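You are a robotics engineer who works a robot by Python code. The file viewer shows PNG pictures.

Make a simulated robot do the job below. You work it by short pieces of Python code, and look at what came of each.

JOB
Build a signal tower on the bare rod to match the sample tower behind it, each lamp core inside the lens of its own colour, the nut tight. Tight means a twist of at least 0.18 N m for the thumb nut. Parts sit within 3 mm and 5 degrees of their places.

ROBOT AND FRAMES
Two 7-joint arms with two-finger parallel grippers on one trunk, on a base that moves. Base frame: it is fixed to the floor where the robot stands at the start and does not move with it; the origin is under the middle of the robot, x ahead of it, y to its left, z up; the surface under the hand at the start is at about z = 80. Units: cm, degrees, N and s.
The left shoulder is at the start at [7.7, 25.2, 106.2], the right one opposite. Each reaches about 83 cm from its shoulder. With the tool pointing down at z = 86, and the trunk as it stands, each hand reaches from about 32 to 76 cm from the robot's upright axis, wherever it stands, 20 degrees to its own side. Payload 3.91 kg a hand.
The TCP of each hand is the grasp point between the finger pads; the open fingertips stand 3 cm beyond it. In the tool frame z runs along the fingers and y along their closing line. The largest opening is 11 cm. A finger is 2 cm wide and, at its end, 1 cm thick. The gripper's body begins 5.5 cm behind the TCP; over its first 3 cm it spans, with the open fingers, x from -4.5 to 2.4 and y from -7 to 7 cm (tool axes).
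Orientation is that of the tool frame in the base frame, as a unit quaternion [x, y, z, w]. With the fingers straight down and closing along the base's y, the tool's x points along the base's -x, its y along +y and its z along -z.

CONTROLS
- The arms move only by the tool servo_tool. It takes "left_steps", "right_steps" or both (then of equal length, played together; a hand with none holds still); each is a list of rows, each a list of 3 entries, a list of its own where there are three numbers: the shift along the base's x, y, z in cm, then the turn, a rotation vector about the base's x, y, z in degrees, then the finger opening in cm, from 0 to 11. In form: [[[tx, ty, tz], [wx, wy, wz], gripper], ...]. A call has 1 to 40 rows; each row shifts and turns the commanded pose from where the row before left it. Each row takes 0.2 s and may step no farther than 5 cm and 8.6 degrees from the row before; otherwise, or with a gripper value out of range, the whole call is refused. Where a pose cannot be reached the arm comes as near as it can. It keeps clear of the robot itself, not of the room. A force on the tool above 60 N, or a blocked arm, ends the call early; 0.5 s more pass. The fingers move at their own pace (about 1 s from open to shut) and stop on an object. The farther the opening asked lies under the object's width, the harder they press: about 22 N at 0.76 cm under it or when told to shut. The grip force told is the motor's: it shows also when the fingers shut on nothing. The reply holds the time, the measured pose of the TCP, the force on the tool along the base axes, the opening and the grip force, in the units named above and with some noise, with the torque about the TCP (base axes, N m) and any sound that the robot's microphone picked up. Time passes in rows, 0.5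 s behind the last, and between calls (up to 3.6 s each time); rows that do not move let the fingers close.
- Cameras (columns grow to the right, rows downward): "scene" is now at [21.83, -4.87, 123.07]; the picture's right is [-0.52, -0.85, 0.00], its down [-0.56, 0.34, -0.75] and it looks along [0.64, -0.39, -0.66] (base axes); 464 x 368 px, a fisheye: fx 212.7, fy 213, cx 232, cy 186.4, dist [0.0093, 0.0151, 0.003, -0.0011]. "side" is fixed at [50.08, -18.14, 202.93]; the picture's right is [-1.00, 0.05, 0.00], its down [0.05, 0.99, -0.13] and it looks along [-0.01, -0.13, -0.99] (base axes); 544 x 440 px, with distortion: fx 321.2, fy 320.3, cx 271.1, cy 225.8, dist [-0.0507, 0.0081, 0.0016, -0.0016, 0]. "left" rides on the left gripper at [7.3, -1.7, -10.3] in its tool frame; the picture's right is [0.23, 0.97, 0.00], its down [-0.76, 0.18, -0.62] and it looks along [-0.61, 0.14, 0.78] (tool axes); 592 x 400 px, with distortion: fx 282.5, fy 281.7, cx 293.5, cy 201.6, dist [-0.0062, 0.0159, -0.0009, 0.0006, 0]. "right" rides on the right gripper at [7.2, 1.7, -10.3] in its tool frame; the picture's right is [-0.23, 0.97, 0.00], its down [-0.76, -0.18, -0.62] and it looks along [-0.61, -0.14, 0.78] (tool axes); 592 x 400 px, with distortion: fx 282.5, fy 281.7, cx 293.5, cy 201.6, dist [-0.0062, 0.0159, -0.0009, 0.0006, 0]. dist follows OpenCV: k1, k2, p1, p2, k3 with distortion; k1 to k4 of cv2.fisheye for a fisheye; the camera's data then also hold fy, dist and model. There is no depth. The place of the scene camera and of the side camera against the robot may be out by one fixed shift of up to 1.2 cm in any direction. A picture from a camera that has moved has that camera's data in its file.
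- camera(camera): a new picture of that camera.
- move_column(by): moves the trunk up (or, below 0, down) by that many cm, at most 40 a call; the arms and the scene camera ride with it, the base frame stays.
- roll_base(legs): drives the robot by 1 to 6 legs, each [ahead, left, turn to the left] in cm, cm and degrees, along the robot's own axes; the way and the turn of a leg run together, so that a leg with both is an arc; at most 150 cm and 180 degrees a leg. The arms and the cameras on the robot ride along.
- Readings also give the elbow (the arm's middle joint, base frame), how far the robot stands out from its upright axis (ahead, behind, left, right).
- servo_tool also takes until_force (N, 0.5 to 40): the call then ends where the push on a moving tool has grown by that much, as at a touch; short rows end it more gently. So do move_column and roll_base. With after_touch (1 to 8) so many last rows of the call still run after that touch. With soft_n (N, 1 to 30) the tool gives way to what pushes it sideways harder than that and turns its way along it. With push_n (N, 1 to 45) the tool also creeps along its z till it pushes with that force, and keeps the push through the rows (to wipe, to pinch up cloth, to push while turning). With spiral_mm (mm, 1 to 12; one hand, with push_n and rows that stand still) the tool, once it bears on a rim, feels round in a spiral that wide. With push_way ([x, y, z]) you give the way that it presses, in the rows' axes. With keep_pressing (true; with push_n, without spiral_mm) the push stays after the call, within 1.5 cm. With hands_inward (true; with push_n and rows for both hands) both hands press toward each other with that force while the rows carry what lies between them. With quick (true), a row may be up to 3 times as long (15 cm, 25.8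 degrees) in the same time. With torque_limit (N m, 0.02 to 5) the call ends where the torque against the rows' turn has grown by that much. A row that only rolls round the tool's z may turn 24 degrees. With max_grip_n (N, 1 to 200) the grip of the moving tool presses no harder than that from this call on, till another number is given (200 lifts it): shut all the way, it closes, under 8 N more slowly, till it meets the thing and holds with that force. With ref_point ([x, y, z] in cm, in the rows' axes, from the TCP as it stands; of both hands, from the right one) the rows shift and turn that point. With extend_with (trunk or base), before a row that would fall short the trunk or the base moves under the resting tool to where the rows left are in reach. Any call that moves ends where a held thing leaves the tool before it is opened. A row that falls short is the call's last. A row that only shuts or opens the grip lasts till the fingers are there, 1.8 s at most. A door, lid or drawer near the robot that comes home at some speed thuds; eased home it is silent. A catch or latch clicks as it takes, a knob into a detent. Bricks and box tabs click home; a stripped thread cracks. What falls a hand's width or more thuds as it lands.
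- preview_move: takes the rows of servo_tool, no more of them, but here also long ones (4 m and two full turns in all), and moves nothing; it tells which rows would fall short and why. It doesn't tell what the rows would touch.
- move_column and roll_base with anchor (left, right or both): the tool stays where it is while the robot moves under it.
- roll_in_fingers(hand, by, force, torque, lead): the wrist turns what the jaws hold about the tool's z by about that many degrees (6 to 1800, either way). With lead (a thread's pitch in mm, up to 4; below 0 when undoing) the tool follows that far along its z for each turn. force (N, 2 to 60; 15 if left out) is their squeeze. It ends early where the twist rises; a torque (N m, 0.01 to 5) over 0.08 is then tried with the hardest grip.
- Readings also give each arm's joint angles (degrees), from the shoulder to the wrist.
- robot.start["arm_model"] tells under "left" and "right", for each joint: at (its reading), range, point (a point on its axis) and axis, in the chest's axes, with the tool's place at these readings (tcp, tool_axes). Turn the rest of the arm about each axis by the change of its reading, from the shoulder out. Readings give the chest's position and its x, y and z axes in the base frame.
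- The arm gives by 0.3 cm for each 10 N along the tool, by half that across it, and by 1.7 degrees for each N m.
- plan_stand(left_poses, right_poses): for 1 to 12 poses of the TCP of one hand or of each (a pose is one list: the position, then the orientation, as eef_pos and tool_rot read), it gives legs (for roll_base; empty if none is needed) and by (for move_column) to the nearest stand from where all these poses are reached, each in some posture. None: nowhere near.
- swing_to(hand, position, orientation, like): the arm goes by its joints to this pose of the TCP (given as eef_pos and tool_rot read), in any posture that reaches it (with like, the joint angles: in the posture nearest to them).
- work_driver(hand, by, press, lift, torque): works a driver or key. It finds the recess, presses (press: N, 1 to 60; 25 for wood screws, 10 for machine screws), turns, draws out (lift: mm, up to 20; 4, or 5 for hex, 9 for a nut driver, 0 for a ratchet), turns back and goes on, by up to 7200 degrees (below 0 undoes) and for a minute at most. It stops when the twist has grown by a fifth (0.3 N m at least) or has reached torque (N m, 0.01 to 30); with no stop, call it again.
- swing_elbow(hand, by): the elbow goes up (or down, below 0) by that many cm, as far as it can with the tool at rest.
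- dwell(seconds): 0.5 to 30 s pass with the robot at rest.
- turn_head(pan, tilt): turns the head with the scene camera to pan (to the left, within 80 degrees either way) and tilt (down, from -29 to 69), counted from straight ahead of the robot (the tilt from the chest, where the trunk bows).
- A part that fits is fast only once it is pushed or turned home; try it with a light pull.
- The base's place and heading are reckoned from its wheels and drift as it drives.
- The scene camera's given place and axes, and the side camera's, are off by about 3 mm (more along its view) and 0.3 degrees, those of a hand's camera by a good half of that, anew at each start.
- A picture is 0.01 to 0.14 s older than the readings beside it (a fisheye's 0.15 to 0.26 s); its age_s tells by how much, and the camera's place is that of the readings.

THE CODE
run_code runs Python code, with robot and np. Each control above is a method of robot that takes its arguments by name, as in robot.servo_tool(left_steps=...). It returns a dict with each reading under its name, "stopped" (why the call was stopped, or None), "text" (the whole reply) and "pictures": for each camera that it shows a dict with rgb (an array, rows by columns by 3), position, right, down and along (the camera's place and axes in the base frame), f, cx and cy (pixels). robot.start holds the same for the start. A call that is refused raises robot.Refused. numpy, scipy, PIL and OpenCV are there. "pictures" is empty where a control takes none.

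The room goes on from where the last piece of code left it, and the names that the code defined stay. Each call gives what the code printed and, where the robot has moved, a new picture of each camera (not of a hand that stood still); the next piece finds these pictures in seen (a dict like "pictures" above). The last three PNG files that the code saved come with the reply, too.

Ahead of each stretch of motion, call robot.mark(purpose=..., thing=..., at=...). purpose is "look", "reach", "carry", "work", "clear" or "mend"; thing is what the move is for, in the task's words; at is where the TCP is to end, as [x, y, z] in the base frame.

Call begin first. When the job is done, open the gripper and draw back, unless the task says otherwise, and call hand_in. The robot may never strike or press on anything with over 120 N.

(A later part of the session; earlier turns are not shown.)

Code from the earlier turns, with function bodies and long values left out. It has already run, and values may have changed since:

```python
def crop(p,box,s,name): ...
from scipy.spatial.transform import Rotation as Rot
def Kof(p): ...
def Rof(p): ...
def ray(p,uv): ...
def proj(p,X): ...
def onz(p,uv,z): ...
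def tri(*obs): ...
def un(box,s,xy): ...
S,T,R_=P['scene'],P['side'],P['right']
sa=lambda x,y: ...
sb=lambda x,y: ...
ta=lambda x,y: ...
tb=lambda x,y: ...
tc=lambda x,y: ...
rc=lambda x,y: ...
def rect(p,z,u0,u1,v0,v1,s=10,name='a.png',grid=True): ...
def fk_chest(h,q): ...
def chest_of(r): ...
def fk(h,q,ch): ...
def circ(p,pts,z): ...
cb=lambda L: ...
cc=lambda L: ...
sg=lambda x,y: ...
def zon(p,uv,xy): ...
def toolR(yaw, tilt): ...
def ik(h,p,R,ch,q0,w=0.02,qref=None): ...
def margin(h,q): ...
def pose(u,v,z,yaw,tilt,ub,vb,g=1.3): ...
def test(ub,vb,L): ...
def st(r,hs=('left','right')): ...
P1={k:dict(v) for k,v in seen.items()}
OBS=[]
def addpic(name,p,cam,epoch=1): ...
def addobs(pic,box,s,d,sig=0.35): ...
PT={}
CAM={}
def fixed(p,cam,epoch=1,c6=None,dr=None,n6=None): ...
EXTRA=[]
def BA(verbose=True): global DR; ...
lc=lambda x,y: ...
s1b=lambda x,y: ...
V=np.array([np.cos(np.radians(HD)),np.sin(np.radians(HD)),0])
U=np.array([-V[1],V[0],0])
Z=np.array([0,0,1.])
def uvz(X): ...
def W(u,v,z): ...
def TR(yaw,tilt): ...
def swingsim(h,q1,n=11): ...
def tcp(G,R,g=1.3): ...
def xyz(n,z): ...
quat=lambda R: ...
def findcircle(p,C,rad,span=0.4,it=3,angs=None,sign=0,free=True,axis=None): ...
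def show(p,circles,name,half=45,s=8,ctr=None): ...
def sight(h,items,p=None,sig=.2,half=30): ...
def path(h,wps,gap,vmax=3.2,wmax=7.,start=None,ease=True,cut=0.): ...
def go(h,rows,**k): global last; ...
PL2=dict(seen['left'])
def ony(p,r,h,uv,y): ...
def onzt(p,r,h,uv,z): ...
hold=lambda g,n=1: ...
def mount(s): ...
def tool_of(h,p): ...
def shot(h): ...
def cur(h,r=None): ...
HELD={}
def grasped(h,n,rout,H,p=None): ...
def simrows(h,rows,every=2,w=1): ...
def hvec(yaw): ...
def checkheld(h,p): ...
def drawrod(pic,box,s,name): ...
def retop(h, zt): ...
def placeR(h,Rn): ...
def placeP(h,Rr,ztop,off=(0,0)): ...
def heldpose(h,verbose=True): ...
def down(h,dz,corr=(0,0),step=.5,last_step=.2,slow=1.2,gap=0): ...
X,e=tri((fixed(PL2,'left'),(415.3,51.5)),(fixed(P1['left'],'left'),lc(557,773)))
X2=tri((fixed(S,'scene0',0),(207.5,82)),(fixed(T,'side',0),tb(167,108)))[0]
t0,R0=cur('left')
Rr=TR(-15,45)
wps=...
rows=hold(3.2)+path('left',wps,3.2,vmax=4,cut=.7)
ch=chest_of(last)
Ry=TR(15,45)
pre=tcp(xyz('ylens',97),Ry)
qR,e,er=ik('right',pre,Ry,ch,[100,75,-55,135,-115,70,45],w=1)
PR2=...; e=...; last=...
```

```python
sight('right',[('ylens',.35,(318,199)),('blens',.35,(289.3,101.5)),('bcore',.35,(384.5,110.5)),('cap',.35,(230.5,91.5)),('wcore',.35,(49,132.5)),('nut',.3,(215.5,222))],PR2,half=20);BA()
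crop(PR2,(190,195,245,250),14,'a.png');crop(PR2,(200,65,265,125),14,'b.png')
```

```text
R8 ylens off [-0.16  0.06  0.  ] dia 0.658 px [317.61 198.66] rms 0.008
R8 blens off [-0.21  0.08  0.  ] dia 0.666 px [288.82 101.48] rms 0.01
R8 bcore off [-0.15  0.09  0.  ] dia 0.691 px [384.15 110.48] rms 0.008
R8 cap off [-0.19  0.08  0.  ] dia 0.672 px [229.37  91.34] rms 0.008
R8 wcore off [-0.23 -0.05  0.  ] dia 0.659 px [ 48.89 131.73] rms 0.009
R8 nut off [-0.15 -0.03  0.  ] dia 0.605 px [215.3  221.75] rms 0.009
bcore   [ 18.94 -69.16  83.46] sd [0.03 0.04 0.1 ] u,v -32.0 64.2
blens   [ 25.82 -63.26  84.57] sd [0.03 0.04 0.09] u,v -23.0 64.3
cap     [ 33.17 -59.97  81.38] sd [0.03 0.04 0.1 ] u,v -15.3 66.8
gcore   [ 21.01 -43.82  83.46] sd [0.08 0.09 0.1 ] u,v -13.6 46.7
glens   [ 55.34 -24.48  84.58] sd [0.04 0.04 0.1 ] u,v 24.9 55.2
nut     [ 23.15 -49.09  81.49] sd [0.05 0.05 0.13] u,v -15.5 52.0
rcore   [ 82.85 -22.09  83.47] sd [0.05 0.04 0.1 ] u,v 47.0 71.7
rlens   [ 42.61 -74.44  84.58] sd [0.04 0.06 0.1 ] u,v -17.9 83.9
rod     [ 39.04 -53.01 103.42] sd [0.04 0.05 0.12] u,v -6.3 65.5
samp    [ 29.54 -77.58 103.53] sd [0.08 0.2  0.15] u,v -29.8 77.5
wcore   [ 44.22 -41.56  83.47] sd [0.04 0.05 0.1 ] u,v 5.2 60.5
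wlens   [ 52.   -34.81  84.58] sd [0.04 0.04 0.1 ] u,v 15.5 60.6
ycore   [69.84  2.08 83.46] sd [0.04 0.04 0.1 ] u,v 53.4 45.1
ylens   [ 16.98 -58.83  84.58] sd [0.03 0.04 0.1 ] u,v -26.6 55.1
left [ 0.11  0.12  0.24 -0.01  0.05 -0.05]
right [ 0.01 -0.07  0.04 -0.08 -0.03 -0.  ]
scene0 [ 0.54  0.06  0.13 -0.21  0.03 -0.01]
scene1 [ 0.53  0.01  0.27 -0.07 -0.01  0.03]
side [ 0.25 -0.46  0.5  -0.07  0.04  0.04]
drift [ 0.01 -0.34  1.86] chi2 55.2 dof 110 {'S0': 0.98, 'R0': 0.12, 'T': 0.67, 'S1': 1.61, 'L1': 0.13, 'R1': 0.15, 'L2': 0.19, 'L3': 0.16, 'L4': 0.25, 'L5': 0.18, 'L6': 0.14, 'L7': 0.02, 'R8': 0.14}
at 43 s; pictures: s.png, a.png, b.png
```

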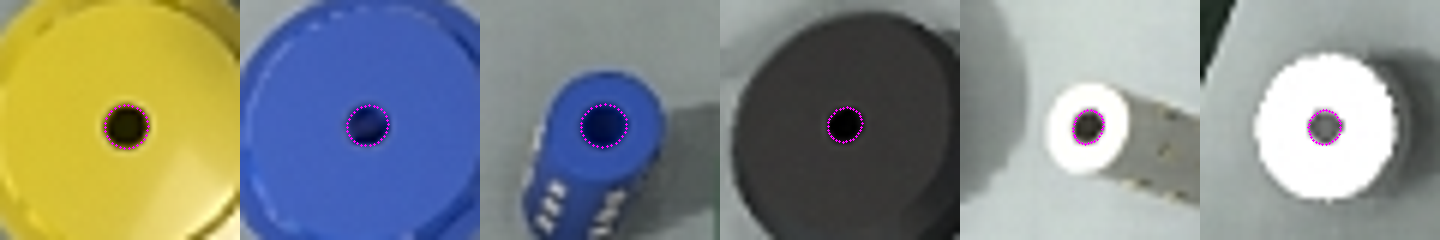

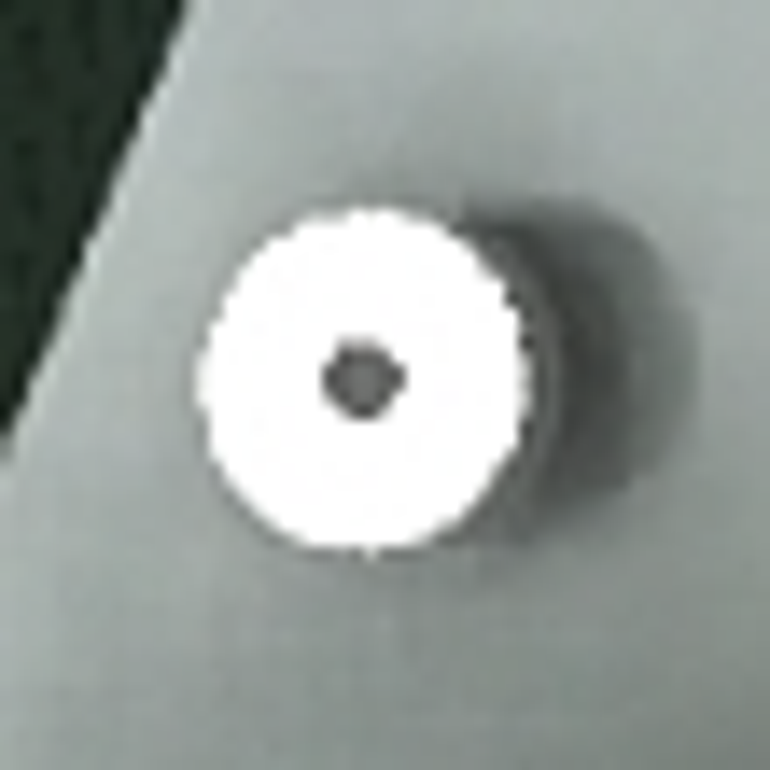

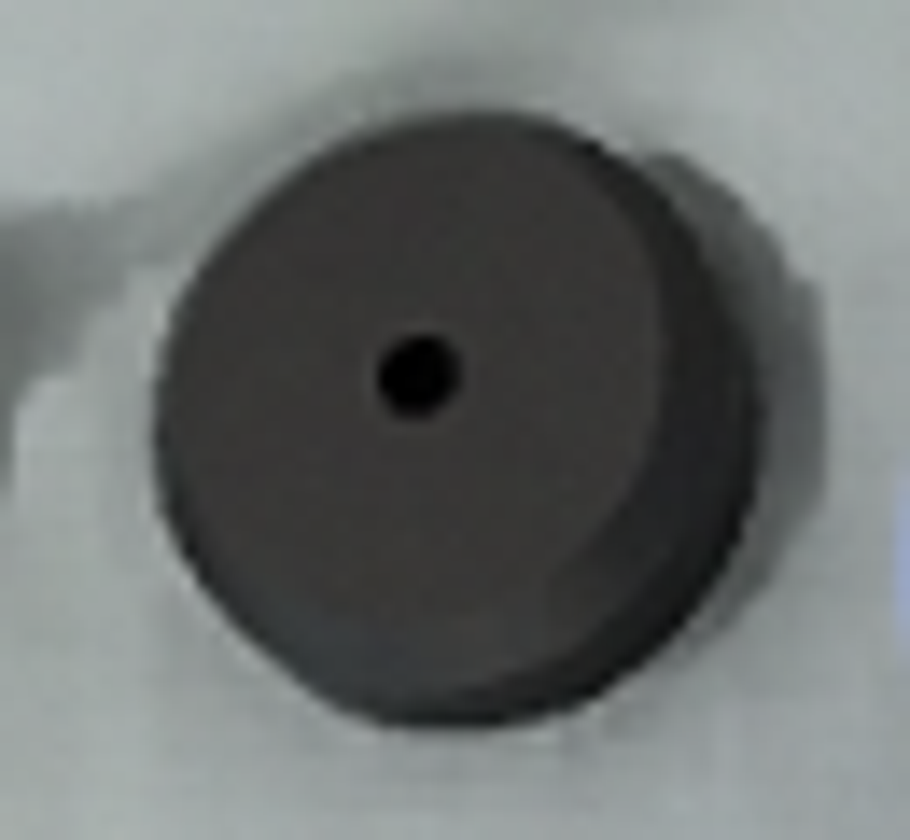

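```python
tg=tcp(xyz('ylens',83.0),Ry)
rows=path('right',[(tg,Ry)],7.2,vmax=2.6)
r=go('right',rows+hold(7.2)+hold(0))
print('err',cur('right')[0]-tg,Rot.from_matrix(cur('right')[1]@Ry.T).as_rotvec(degrees=True))
grasped('right','ylens',2.05,4.5)
```

```text
t 45.8 stopped: None
right p [ 16.15 -58.37  83.78] F [-0.2, 0.0, -0.5] T [-0.02, 0.01, 0.03] gap 4.87 grip 21.7 q [  79   76  -62  134 -142   55   54] elb [-25.82, -52.81, 99.83]
err [-0.06 -0.02  0.06] [-0.02 -0.18  0.01]
hole [-0.12 -0.11  0.  ] 0.699 [290.04 166.42] 0.004 | rim [-0.08 -0.08  0.  ] 3.933 0.014
{'n': 'ylens', 'top': array([1.07, 0.1 , 0.23]), 'up': array([ 0.71, -0.  , -0.71]), 'H': 4.5, 'uv': array([290.04, 166.42]), 'rout': 2.05, 'dout': np.float64(3.9333222991809897)}
at 46 s; pictures: scene, right, side, s.png
```

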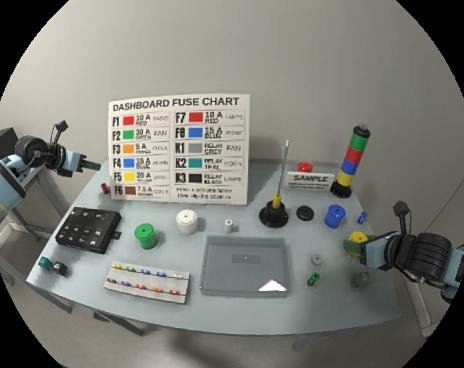

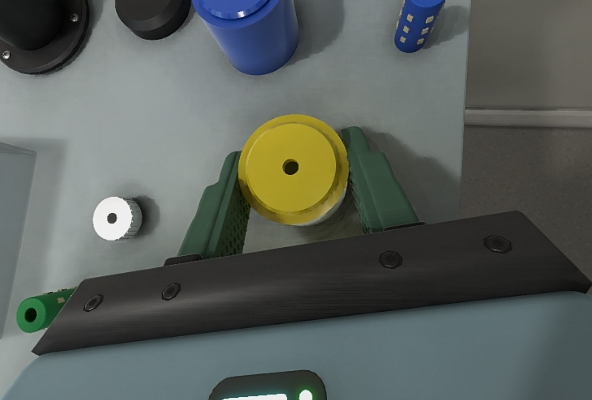

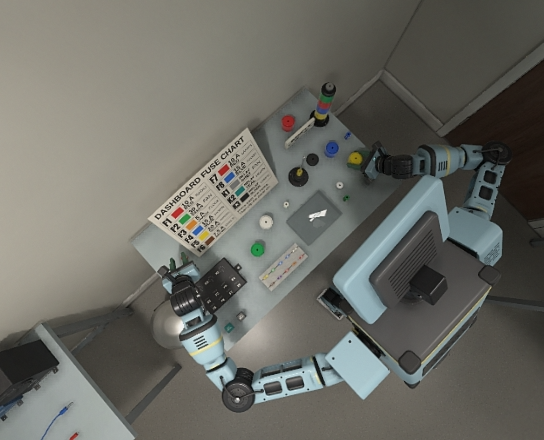

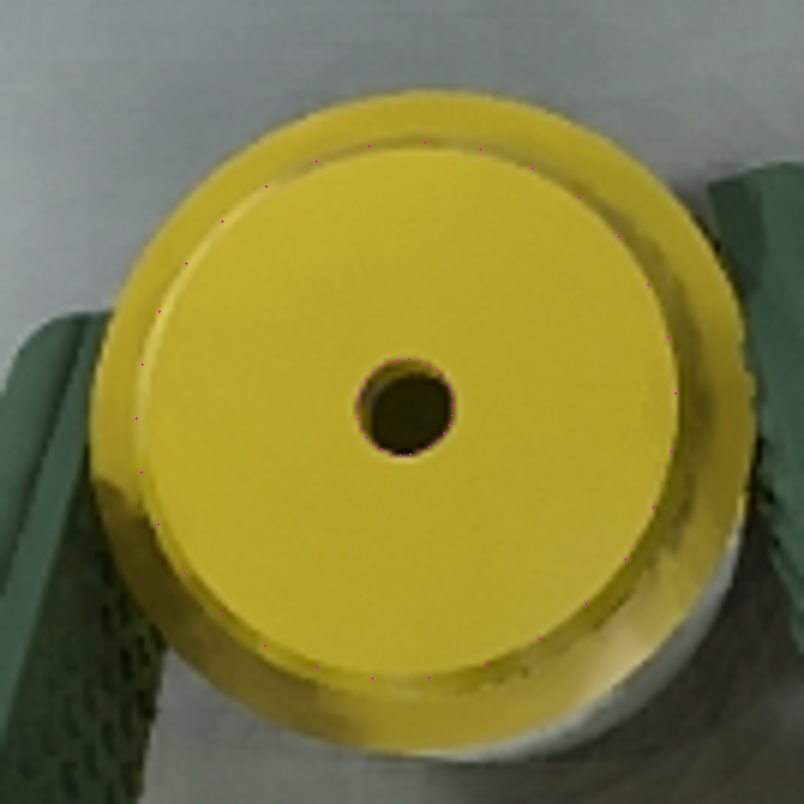

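```python
PR3=shot('right')
sight('right',[('nut',.3,(112,218)),('gcore',.35,(28,315))],PR3,half=30)
def centred(h,n,p,uv):
    t,Rt=tool_of(h,p);p={k:v for k,v in p.items() if k!='rgb'}
    EXTRA.append(lambda pt,cm:(onz(fixed(p,h,1,cm[h]),uv,pt[n][2])-t)@Rt[:,1]/.03)
centred('right','ylens',PR3,HELD['right']['uv'].copy());BA()
grasped('right','ylens',2.0,4.5,PR3)
ch=chest_of(last);Rp=placeR('right',TR(25,45));zt=PT['rod'][2]+4.5+1.0
t0,R0=cur('right')
wps=[(t0+Z*9,R0),(placeP('right',TR(20,45),zt-1.5)+W(-14,-9,0),TR(20,45)),(placeP('right',Rp,zt)-6*hvec(25),Rp)]
rows=path('right',wps,0,vmax=4,cut=.9);simrows('right',rows);print(robot.preview_move(right_steps=rows)['text'])
```

```text
R9 nut off [-0.11 -0.11  0.  ] dia 0.641 px [111.58 217.76] rms 0.004
R9 gcore off [-0.   -0.05  0.  ] dia 0.708 px [ 30.19 314.54] rms 0.003
bcore   [ 18.94 -69.15  83.48] sd [0.03 0.04 0.09] u,v -32.0 64.1
blens   [ 25.83 -63.24  84.6 ] sd [0.03 0.03 0.09] u,v -23.0 64.3
cap     [ 33.17 -59.95  81.43] sd [0.03 0.04 0.09] u,v -15.3 66.8
gcore   [ 21.06 -43.76  83.49] sd [0.05 0.06 0.1 ] u,v -13.5 46.6
glens   [ 55.34 -24.47  84.61] sd [0.04 0.04 0.1 ] u,v 24.9 55.1
nut     [ 23.18 -49.04  81.41] sd [0.04 0.05 0.11] u,v -15.5 52.0
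rcore   [ 82.85 -22.08  83.49] sd [0.05 0.04 0.1 ] u,v 47.0 71.7
rlens   [ 42.6  -74.44  84.61] sd [0.04 0.05 0.1 ] u,v -17.9 83.9
rod     [ 39.04 -53.   103.42] sd [0.04 0.05 0.12] u,v -6.3 65.5
samp    [ 29.53 -77.54 103.56] sd [0.08 0.19 0.15] u,v -29.7 77.5
wcore   [ 44.21 -41.53  83.49] sd [0.04 0.04 0.1 ] u,v 5.2 60.4
wlens   [ 51.99 -34.78  84.61] sd [0.04 0.04 0.09] u,v 15.5 60.6
ycore   [69.84  2.08 83.49] sd [0.04 0.04 0.1 ] u,v 53.4 45.0
ylens   [ 16.98 -58.8   84.6 ] sd [0.03 0.04 0.09] u,v -26.6 55.1
left [ 0.11  0.13  0.22 -0.    0.05 -0.04]
right [-0.08 -0.05 -0.01 -0.07  0.02  0.01]
scene0 [ 0.59  0.06  0.13 -0.2   0.04 -0.02]
scene1 [ 0.46  0.05  0.26 -0.02  0.03  0.04]
side [ 0.3  -0.43  0.52 -0.03  0.02  0.04]
drift [ 0.05 -0.28  1.85] chi2 62.0 dof 115 {'S0': 0.92, 'R0': 0.08, 'T': 0.77, 'S1': 1.6, 'L1': 0.13, 'R1': 0.15, 'L2': 0.19, 'L3': 0.16, 'L4': 0.26, 'L5': 0.19, 'L6': 0.15, 'L7': 0.02, 'R8': 0.16, 'R9': 0.07}
hole [-0.08 -0.07  0.  ] 0.702 [290.04 166.42] 0.004 | rim [-0.05 -0.04  0.  ] 3.947 0.014
{'n': 'ylens', 'top': array([1.08, 0.03, 0.21]), 'up': array([ 0.71, -0.  , -0.71]), 'H': 4.5, 'uv': array([290.04, 166.42]), 'rout': 2.0, 'dout': np.float64(3.9474039513883756)}
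0 tcp [-26.9  54.2  86. ] wrist [-30.  41.  99.] elb [-55.  22. 101.] [  82.   76.  -60.  135. -138.   57.   53.] 0.0 0.0
2 tcp [-26.4  54.3  93.2] wrist [-30.  41. 107.] elb [-55.  23. 102.] [  91.   76.  -55.  137. -124.   66.   49.] 0.0 0.0
4 tcp [-23.8  54.9  99.9] wrist [-28.  42. 113.] elb [-53.  27. 103.] [ 101.   68.  -51.  134. -114.   77.   46.] 0.0 0.0
6 tcp [-20.3  55.8 105.8] wrist [-25.  43. 119.] elb [-50.  33. 104.] [ 112.   58.  -50.  129. -109.   87.   46.] 0.0 0.0
8 tcp [-14.   57.7 107.7] wrist [-19.  45. 121.] elb [-45.  38. 106.] [ 117.   46.  -54.  123. -111.   90.   48.] 0.0 0.0
10 tcp [ -9.2  59.2 108.3] wrist [-15.  47. 122.] elb [-41.  41. 106.] [ 119.   38.  -57.  118. -114.   91.   48.] 0.0 0.0
every row is in reach
at 46 s; pictures: scene, side, s.png
```

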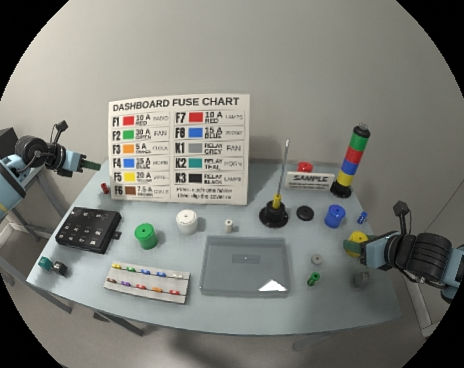

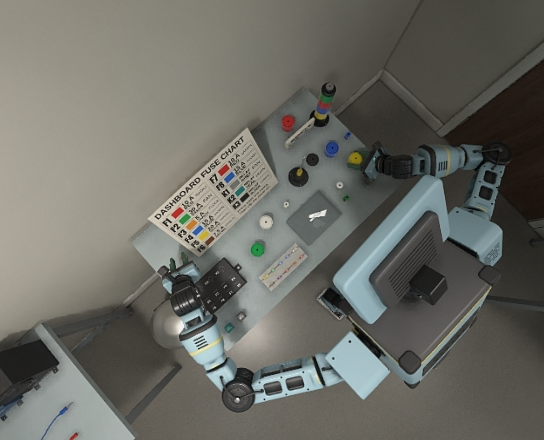

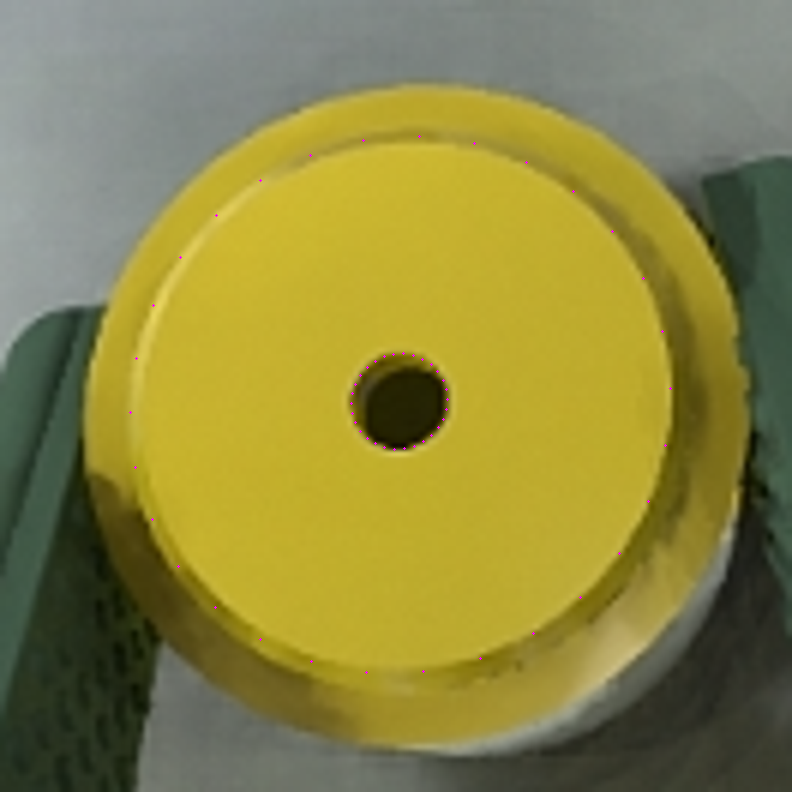

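```python
wps[-1]=(placeP('right',Rp,zt)-6.6*hvec(25),Rp)
robot.mark(purpose='carry',thing='yellow lens',at=placeP('right',Rp,88.55).round(1).tolist())
r=go('right',path('right',wps,0,vmax=4,cut=.9));heldpose('right')
p=shot('right');q=fixed(p,'right');C,r_=checkheld('right',p);print(proj(q,PT['rod']))
show(q,[(PT['rod'],.2)],'a.png',22,20)
```

```text
t 48.4 stopped: None
right p [ 32.46 -50.41 108.13] F [0.1, 1.0, -0.7] T [-0.02, 0.0, 0.04] gap 4.87 grip 22.3 q [ 117   38  -55  118 -115   92   48] elb [-3.37, -57.95, 105.82]
top-rod [-5.88  2.38] z 108.89 | bottom-rod [-5.86  2.34] z 104.39 | lean [-0.26  0.47]
held hole moved [0. 0. 0.] dia 0.706 [-0.07 -0.05] 0.004
[[286.7   92.92]]
at 48 s; pictures: scene, right, side, a.png
```

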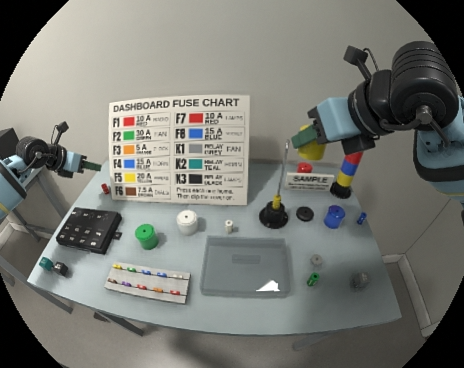

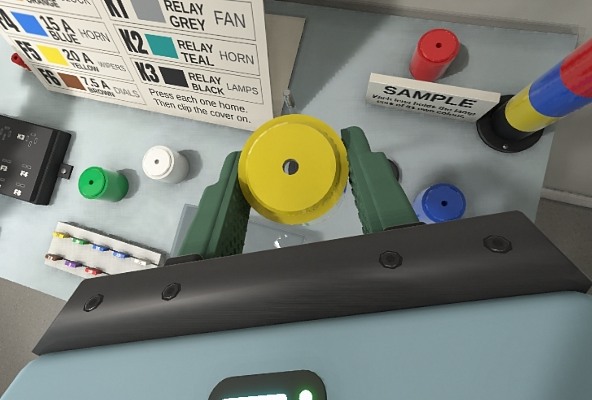

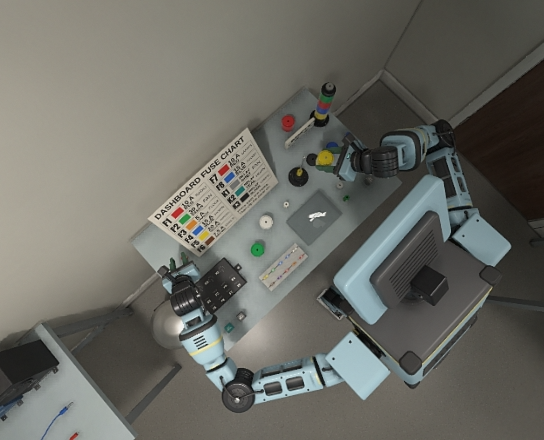

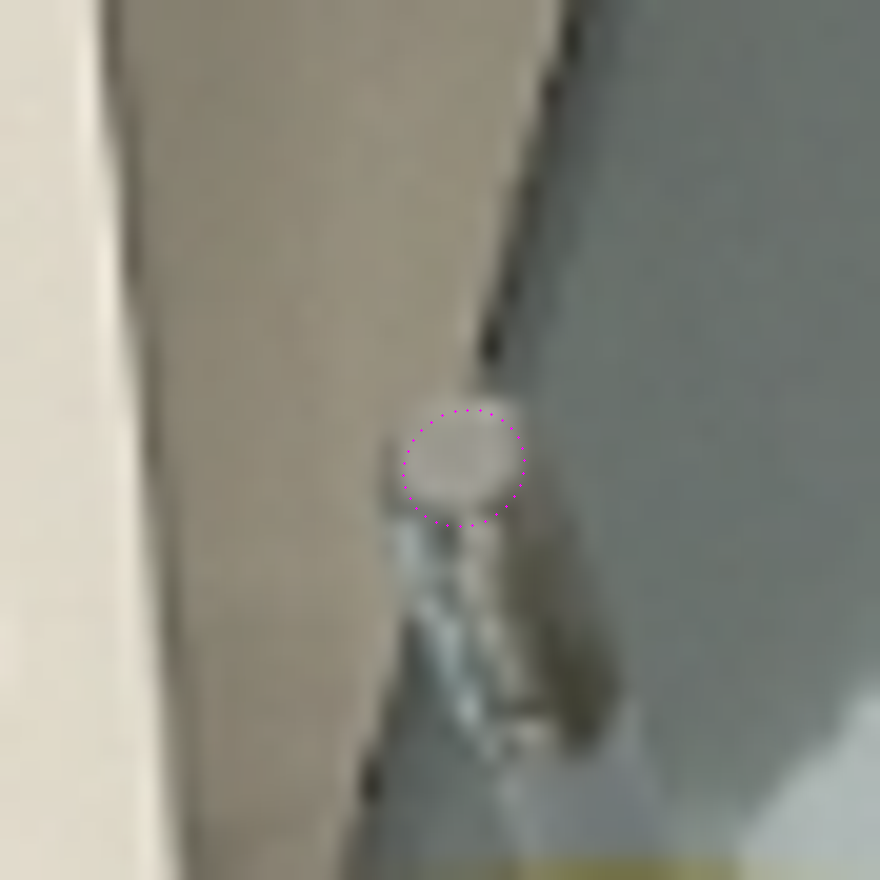

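```python
nm=sight('right',[('rlens',.35),('glens',.35),('wlens',.35)],p,half=20);OBS.append((nm,'rod',np.array([286.6,92.3]),.4));BA(False);print(PT['rod'],CAM['right'])
grasped('right','ylens',2.0,4.5,PR3);Rp=placeR('right',TR(25,45))
zr=PT['rod'][2]
wps=[(placeP('right',Rp,zr+5.4),Rp),(placeP('right',Rp,zr+1.2),Rp)]
r=go('right',path('right',wps,0,vmax=1.6,cut=.6));top,bot=heldpose('right')
p=shot('right');q=fixed(p,'right');show(q,[(top,.35),(PT['rod'],.2)],'s.png',20,20)
```

```text
R10 rlens off [0.1  0.03 0.  ] dia 0.664 px [438.19  44.91] rms 0.011
R10 glens off [0.21 0.16 0.  ] dia 0.686 px [ 90.55 181.86] rms 0.008
R10 wlens off [0.13 0.13 0.  ] dia 0.636 px [156.43 161.39] rms 0.011
[ 39.02 -53.02 103.41] [-0.1  -0.04 -0.01 -0.08  0.09 -0.01]
hole [-0.1  -0.07  0.  ] 0.7 [290.04 166.42] 0.004 | rim [-0.06 -0.04  0.  ] 3.938 0.014
{'n': 'ylens', 'top': array([1.09, 0.03, 0.18]), 'up': array([ 0.71, -0.  , -0.71]), 'H': 4.5, 'uv': array([290.04, 166.42]), 'rout': 2.0, 'dout': np.float64(3.9379145685899104)}
t 50.4 stopped: None
right p [ 38.07 -52.7  103.84] F [0.8, 0.9, -0.9] T [-0.01, 0.0, 0.01] gap 4.87 grip 22.3 q [ 114   33  -60  108 -121   84   44] elb [-0.39, -57.07, 103.71]
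top-rod [-0.12  0.04] z 104.65 | bottom-rod [-0.13  0.04] z 100.15 | lean [ 0.16 -0.04]
at 50 s; pictures: scene, right, side, s.png
```

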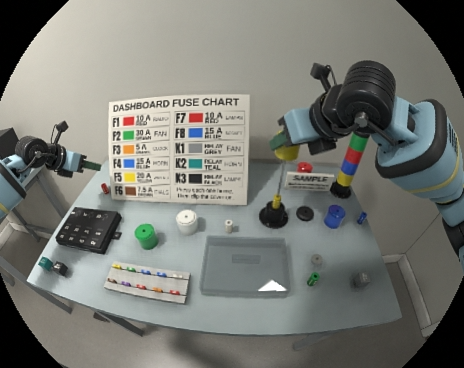

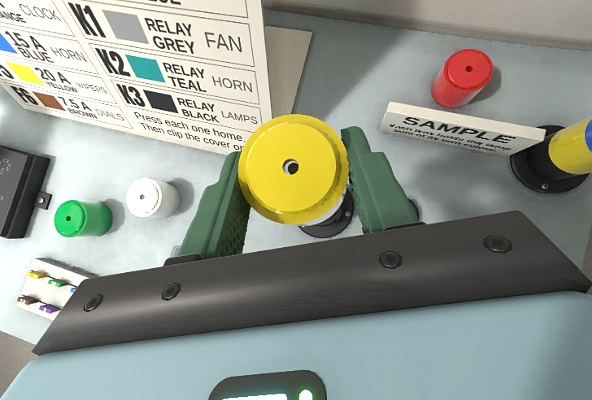

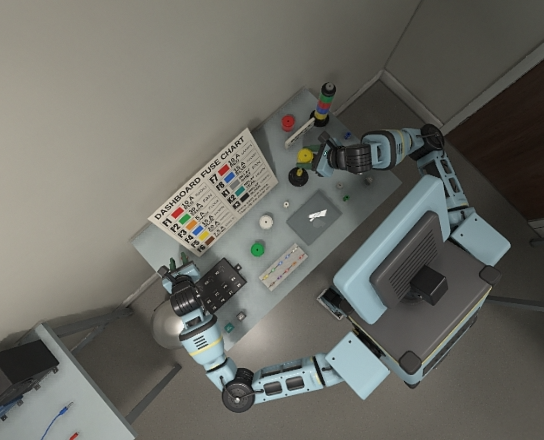

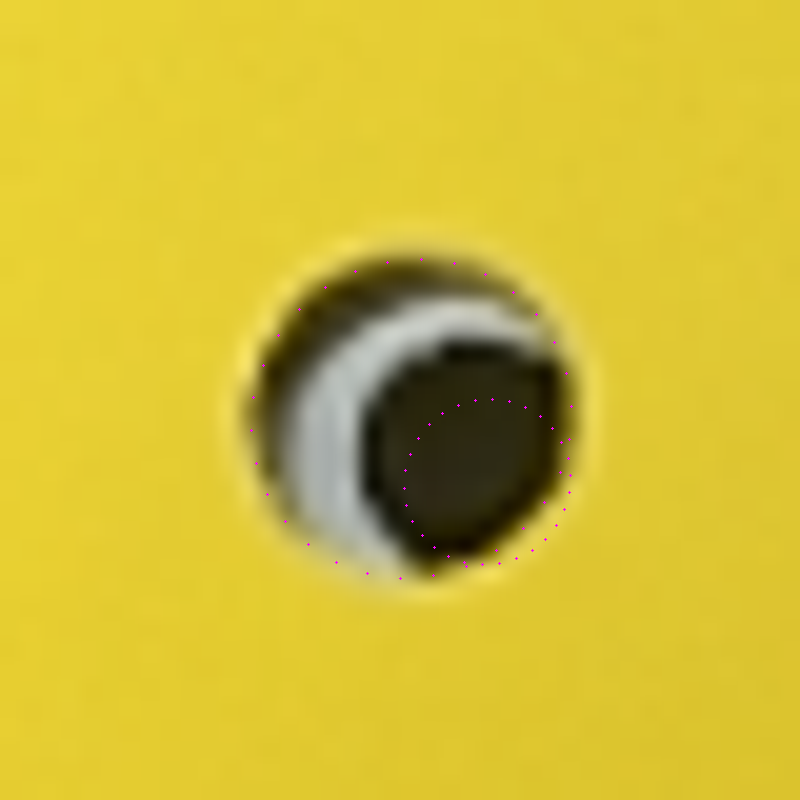

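```python
def thread(h,ztop_seat,corr=(0,0),slow1=1.4,F=5):
    top,bot=heldpose(h,False);dz=top[2]-ztop_seat+.5
    rows=[[[corr[0],corr[1],-.2],[0,0,0],0]]+[[[0,0,-.24],[0,0,0],0]]*int(round((slow1-.2)/.24))
    rest=dz+sum(x[0][2] for x in rows)
    rows+=down(h,rest,step=.55) if rest>1.5 else [[[0,0,-.2],[0,0,0],0]]*int(np.ceil(rest/.2))
    r=go(h,rows,until_force=F);return heldpose(h)
top,bot=thread('right',88.55,(.15,-.06))
crop(shot('scene'),(250,170,330,240),12,'s.png')
```

```text
t 52.1 stopped: stopped in row 6 (right hand): the force on the tool changed by as much as was asked; the commanded pose now lies on the row's line, as far along as the tool got
right p [ 38.22 -52.6  103.18] F [0.8, -0.4, 0.9] T [0.02, 0.04, -0.02] gap 4.87 grip 22.1 q [ 114   33  -61  109 -122   84   44] elb [-0.34, -57.02, 103.44]
  > stopped in row 6 (right hand): the force on the tool changed by as much as was asked; the commanded pose now lies on the row's line, as far along as the tool got
top-rod [-0.01 -0.  ] z 103.93 | bottom-rod [-0.   -0.01] z 99.43 | lean [-0.13  0.12]
at 52 s; pictures: scene, right, side, s.png
```

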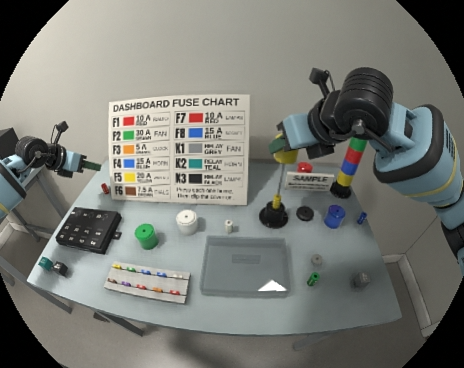

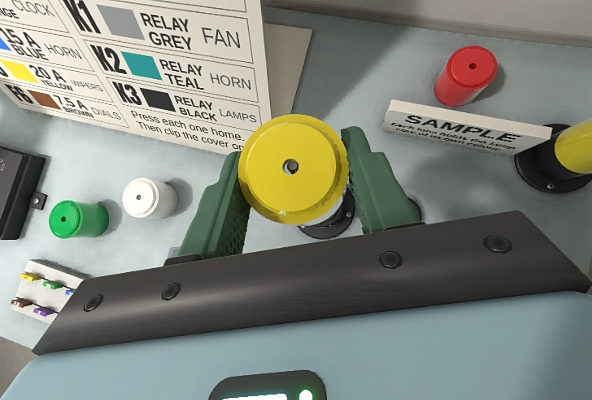

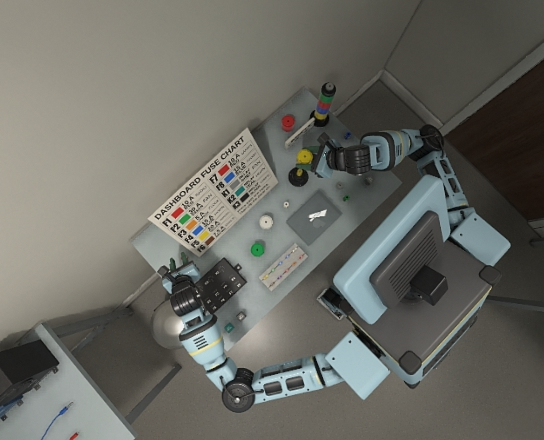

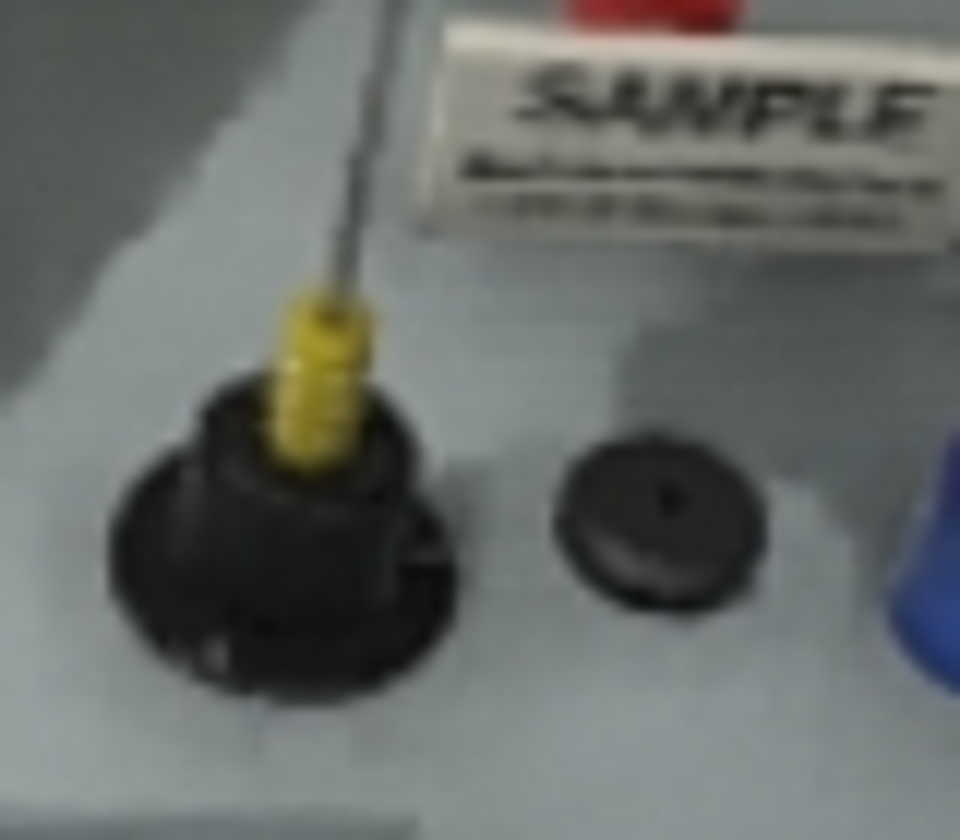

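```python
p=shot('right');q=fixed(p,'right');top,bot=heldpose('right');checkheld('right',p)
show(q,[(top,.35),(top-Z*.3,.35),(PT['rod'],.2),(PT['rod']-Z*.1,.3)],'a.png',15,30)
crop(p,(275,151,305,181),30,'b.png')
print(proj(q,top),proj(q,PT['rod']))
for d in (U,V,[1,0,0],[0,1,0]):print(proj(q,PT['rod']+.1*np.array(d))-proj(q,PT['rod']))
```

```text
top-rod [-0.01 -0.  ] z 103.93 | bottom-rod [-0.   -0.01] z 99.43 | lean [-0.13  0.12]
held hole moved [ 0.01 -0.01  0.  ] dia 0.702 [ 0.05 -0.21] 0.005
[[290.04 166.42]] [[291.84 168.79]]
[[-2.11 -0.52]]
[[ 0.6  -2.12]]
[[-1.17 -1.8 ]]
[[-1.86  1.23]]
at 52 s; pictures: a.png, b.png
```

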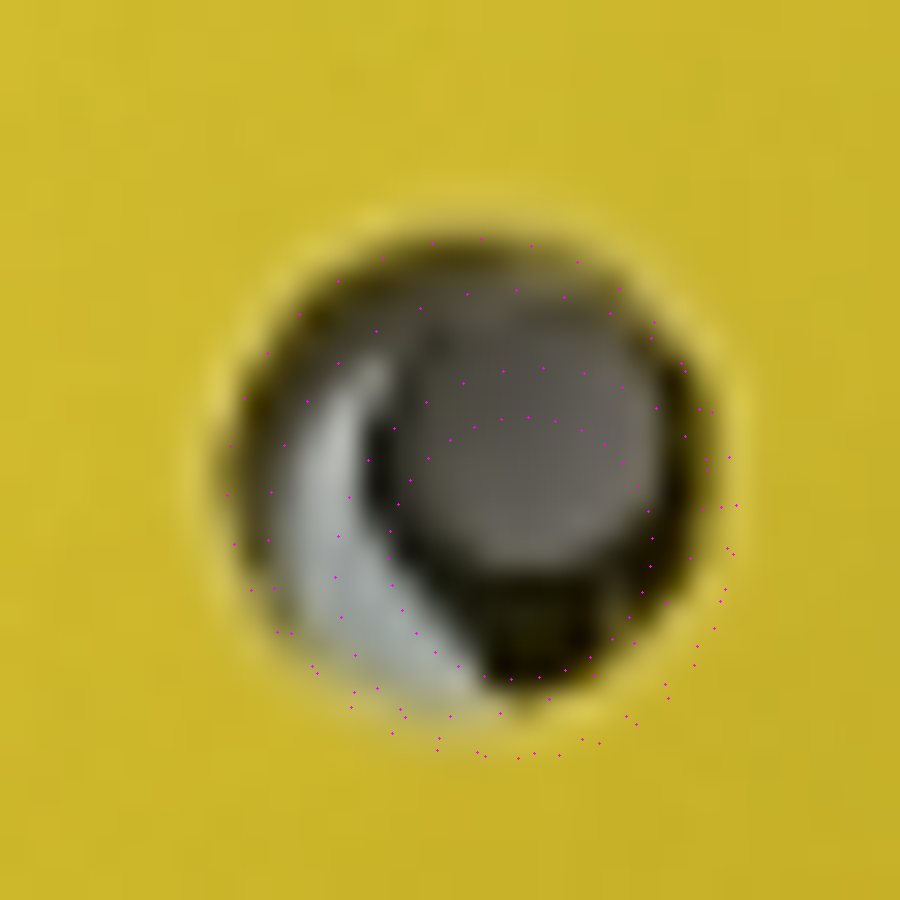

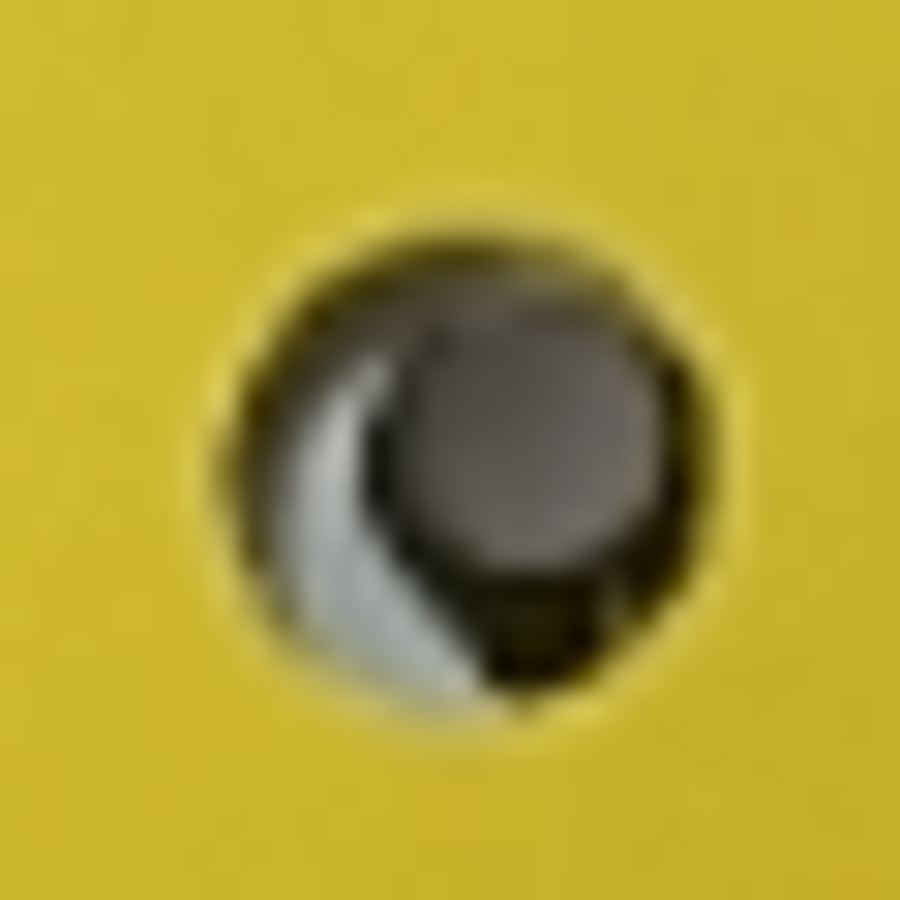

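```python
for n in('rlens','glens','wlens'):
    C,r_,uv,e=findcircle(q,PT[n],.35,span=.7,sign=1);print(n,C-PT[n],uv-proj(q,PT[n])[0])
PR5=p
d=.16*V+.035*U
r=go('right',[[[d[0],d[1],0],[0,0,0],0]]+[[[0,0,-.2],[0,0,0],0]]*6,until_force=5);top,bot=heldpose('right')
p=shot('right');q=fixed(p,'right');crop(p,(270,146,310,186),20,'s.png');print(proj(q,top),proj(q,PT['rod']))
```

```text
rlens [ 0.17 -0.12  0.  ] [-0.   -1.88]
glens [ 0.18 -0.08  0.  ] [-0.08 -1.54]
wlens [ 0.18 -0.06  0.  ] [-0.22 -1.48]
t 53.8 stopped: None
right p [ 38.31 -52.74 102.02] F [-0.6, 0.4, -0.4] T [-0.01, -0.02, 0.01] gap 4.87 grip 21.7 q [ 112   33  -61  108 -123   83   44] elb [-0.43, -56.96, 102.79]
top-rod [ 0.12 -0.04] z 102.6 | bottom-rod [ 0.09 -0.03] z 98.1 | lean [ 0.31 -0.17]
[[290.04 166.42]] [[287.27 165.  ]]
at 54 s; pictures: scene, right, side, s.png
```

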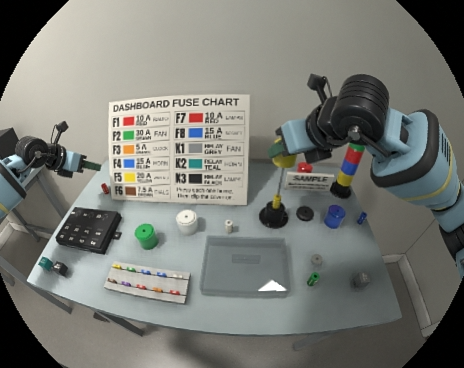

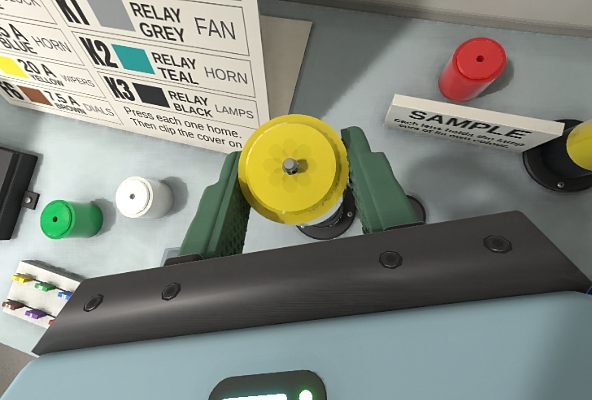

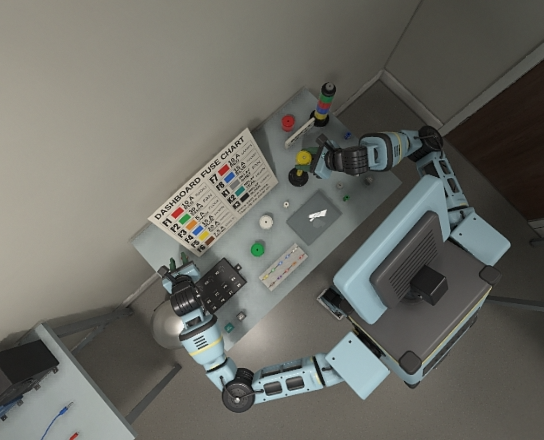

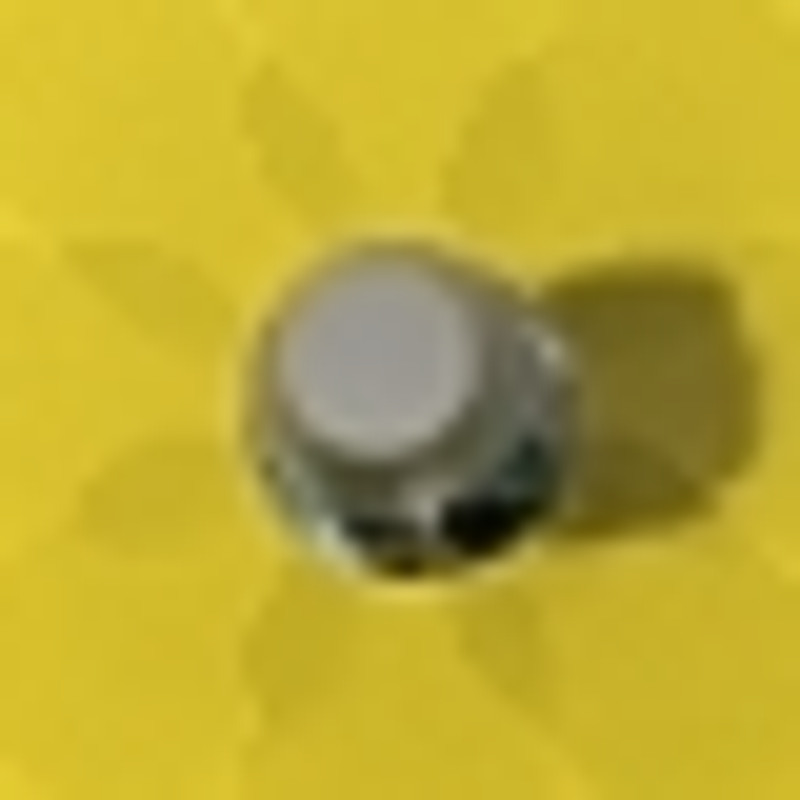

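```python
def resid(h,p,names):
    q=fixed(p,h);o=[]
    for n in names:
        uv0=proj(q,PT[n])[0]
        if not(8<uv0[0]<584 and 8<uv0[1]<260):continue
        C,r_,uv,e=findcircle(q,PT[n],.35,span=.8,sign=1);print('  ',n,(C-PT[n])[:2],'dia',round(2*r_,2),round(e,3))
        if e<.02 and abs(2*r_-.68)<.1:o.append((C-PT[n])[:2])
    return np.mean(o,0) if o else np.zeros(2)
resid('right',p,['rlens','glens','wlens']);PR6=p
r=go('right',down('right',102.6-88.55+.6,step=.55),until_force=6);top,bot=heldpose('right')
crop(shot('scene'),(250,170,330,240),12,'s.png')
```

```text
rlens [ 0.04 -0.04] dia 0.68 0.007
   glens [-0.04 -0.2 ] dia 0.65 0.014
   wlens [ 0.01 -0.14] dia 0.64 0.011
t 61.1 stopped: stopped in row 31 (right hand): the force on the tool changed by as much as was asked; the commanded pose now lies on the row's line, as far along as the tool got
right p [ 38.25 -52.65  87.94] F [0.2, -0.9, 0.1] T [0.0, 0.02, 0.04] gap 4.87 grip 22.5 q [  97   36  -68  110 -139   70   47] elb [-3.22, -56.19, 94.81]
  > stopped in row 31 (right hand): the force on the tool changed by as much as was asked; the commanded pose now lies on the row's line, as far along as the tool got
top-rod [0.13 0.02] z 88.58 | bottom-rod [0.14 0.01] z 84.08 | lean [-0.06  0.19]
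at 61 s; pictures: scene, right, side, s.png
```

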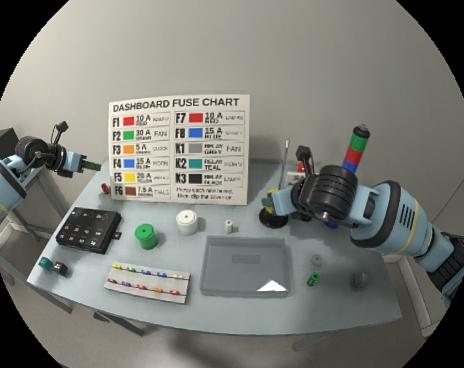

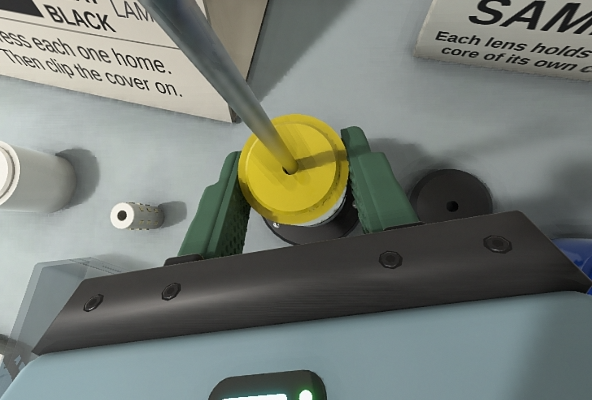

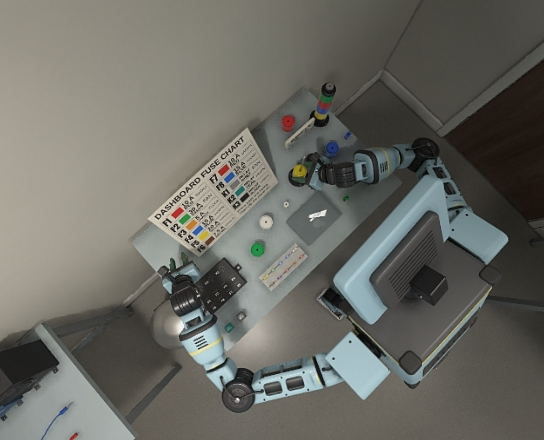

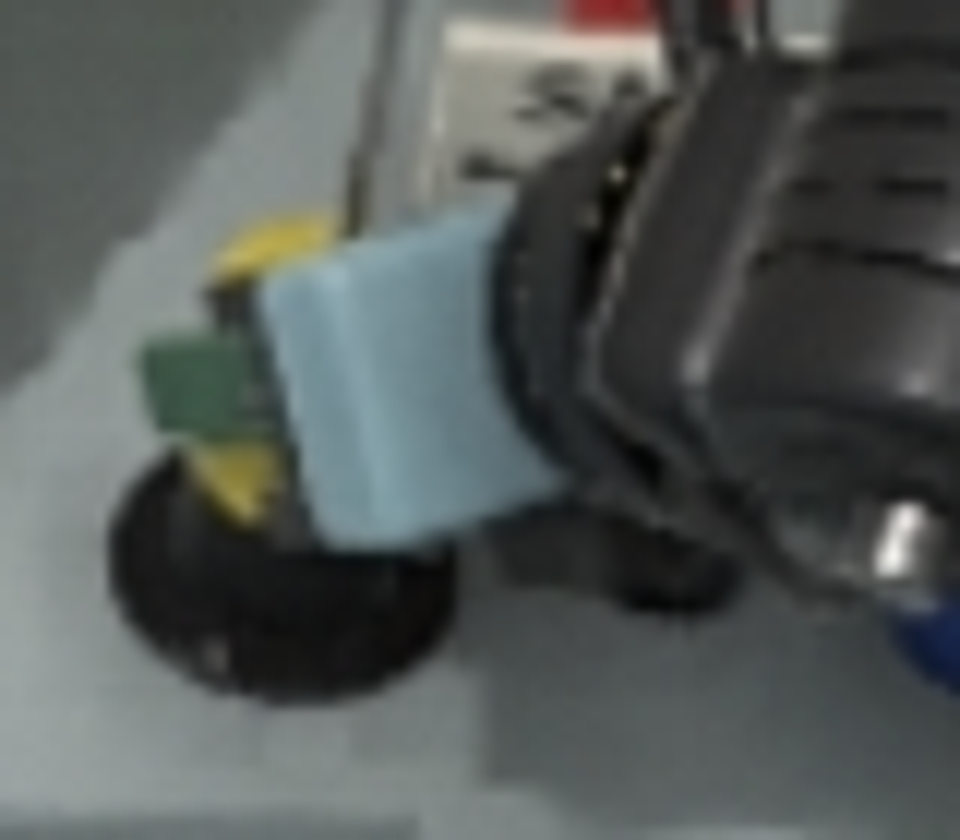

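```python
def release(h,thing,gap,yaw,back=5.5,up=2.):
    t0,R0=cur(h);tg=t0-back*hvec(yaw)+up*Z
    robot.mark(purpose='clear',thing=thing,at=tg.round(1).tolist())
    return go(h,hold(gap)+path(h,[(tg,R0)],gap,vmax=3))
resid('right',shot('right'),['wcore','cap'])
release('right','yellow lens',6.8,25)
Rb=TR(3,45)
robot.mark(purpose='reach',thing='blue lamp core',at=tcp(xyz('bcore',82.6),Rb).round(1).tolist())
wps=[(tcp(W(-22,60,91),TR(12,45)),TR(12,45)),(tcp(xyz('bcore',88),Rb)-.5*hvec(3),Rb)]
r=go('right',path('right',wps,3.4,vmax=3.6,cut=.7))
p=shot('right');resid('right',p,['bcore','blens','cap'])
crop(shot('scene'),(250,115,380,240),8,'s.png')
```

```text
wcore [ 0.11 -0.09] dia 0.69 0.006
   cap [ 0.13 -0.02] dia 0.68 0.005
t 62.7 stopped: None
right p [ 33.14 -50.61  89.85] F [0.0, -0.5, -0.2] T [0.01, 0.01, 0.03] gap 6.79 grip 0.0 q [  96   42  -66  123 -137   76   50] elb [-6.93, -56.82, 96.02]
t 64.7 stopped: None
right p [ 17.94 -68.27  88.93] F [-0.6, 1.1, 0.3] T [-0.01, 0.0, 0.0] gap 3.41 grip 0.1 q [  89   69  -58  118 -132   64   49] elb [-21.86, -54.46, 99.78]
   bcore [ 0.02 -0.07] dia 0.74 0.003
   blens [ 0.04 -0.02] dia 0.7 0.006
   cap [ 0.07 -0.02] dia 0.69 0.008
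at 65 s; pictures: scene, right, side, s.png
```

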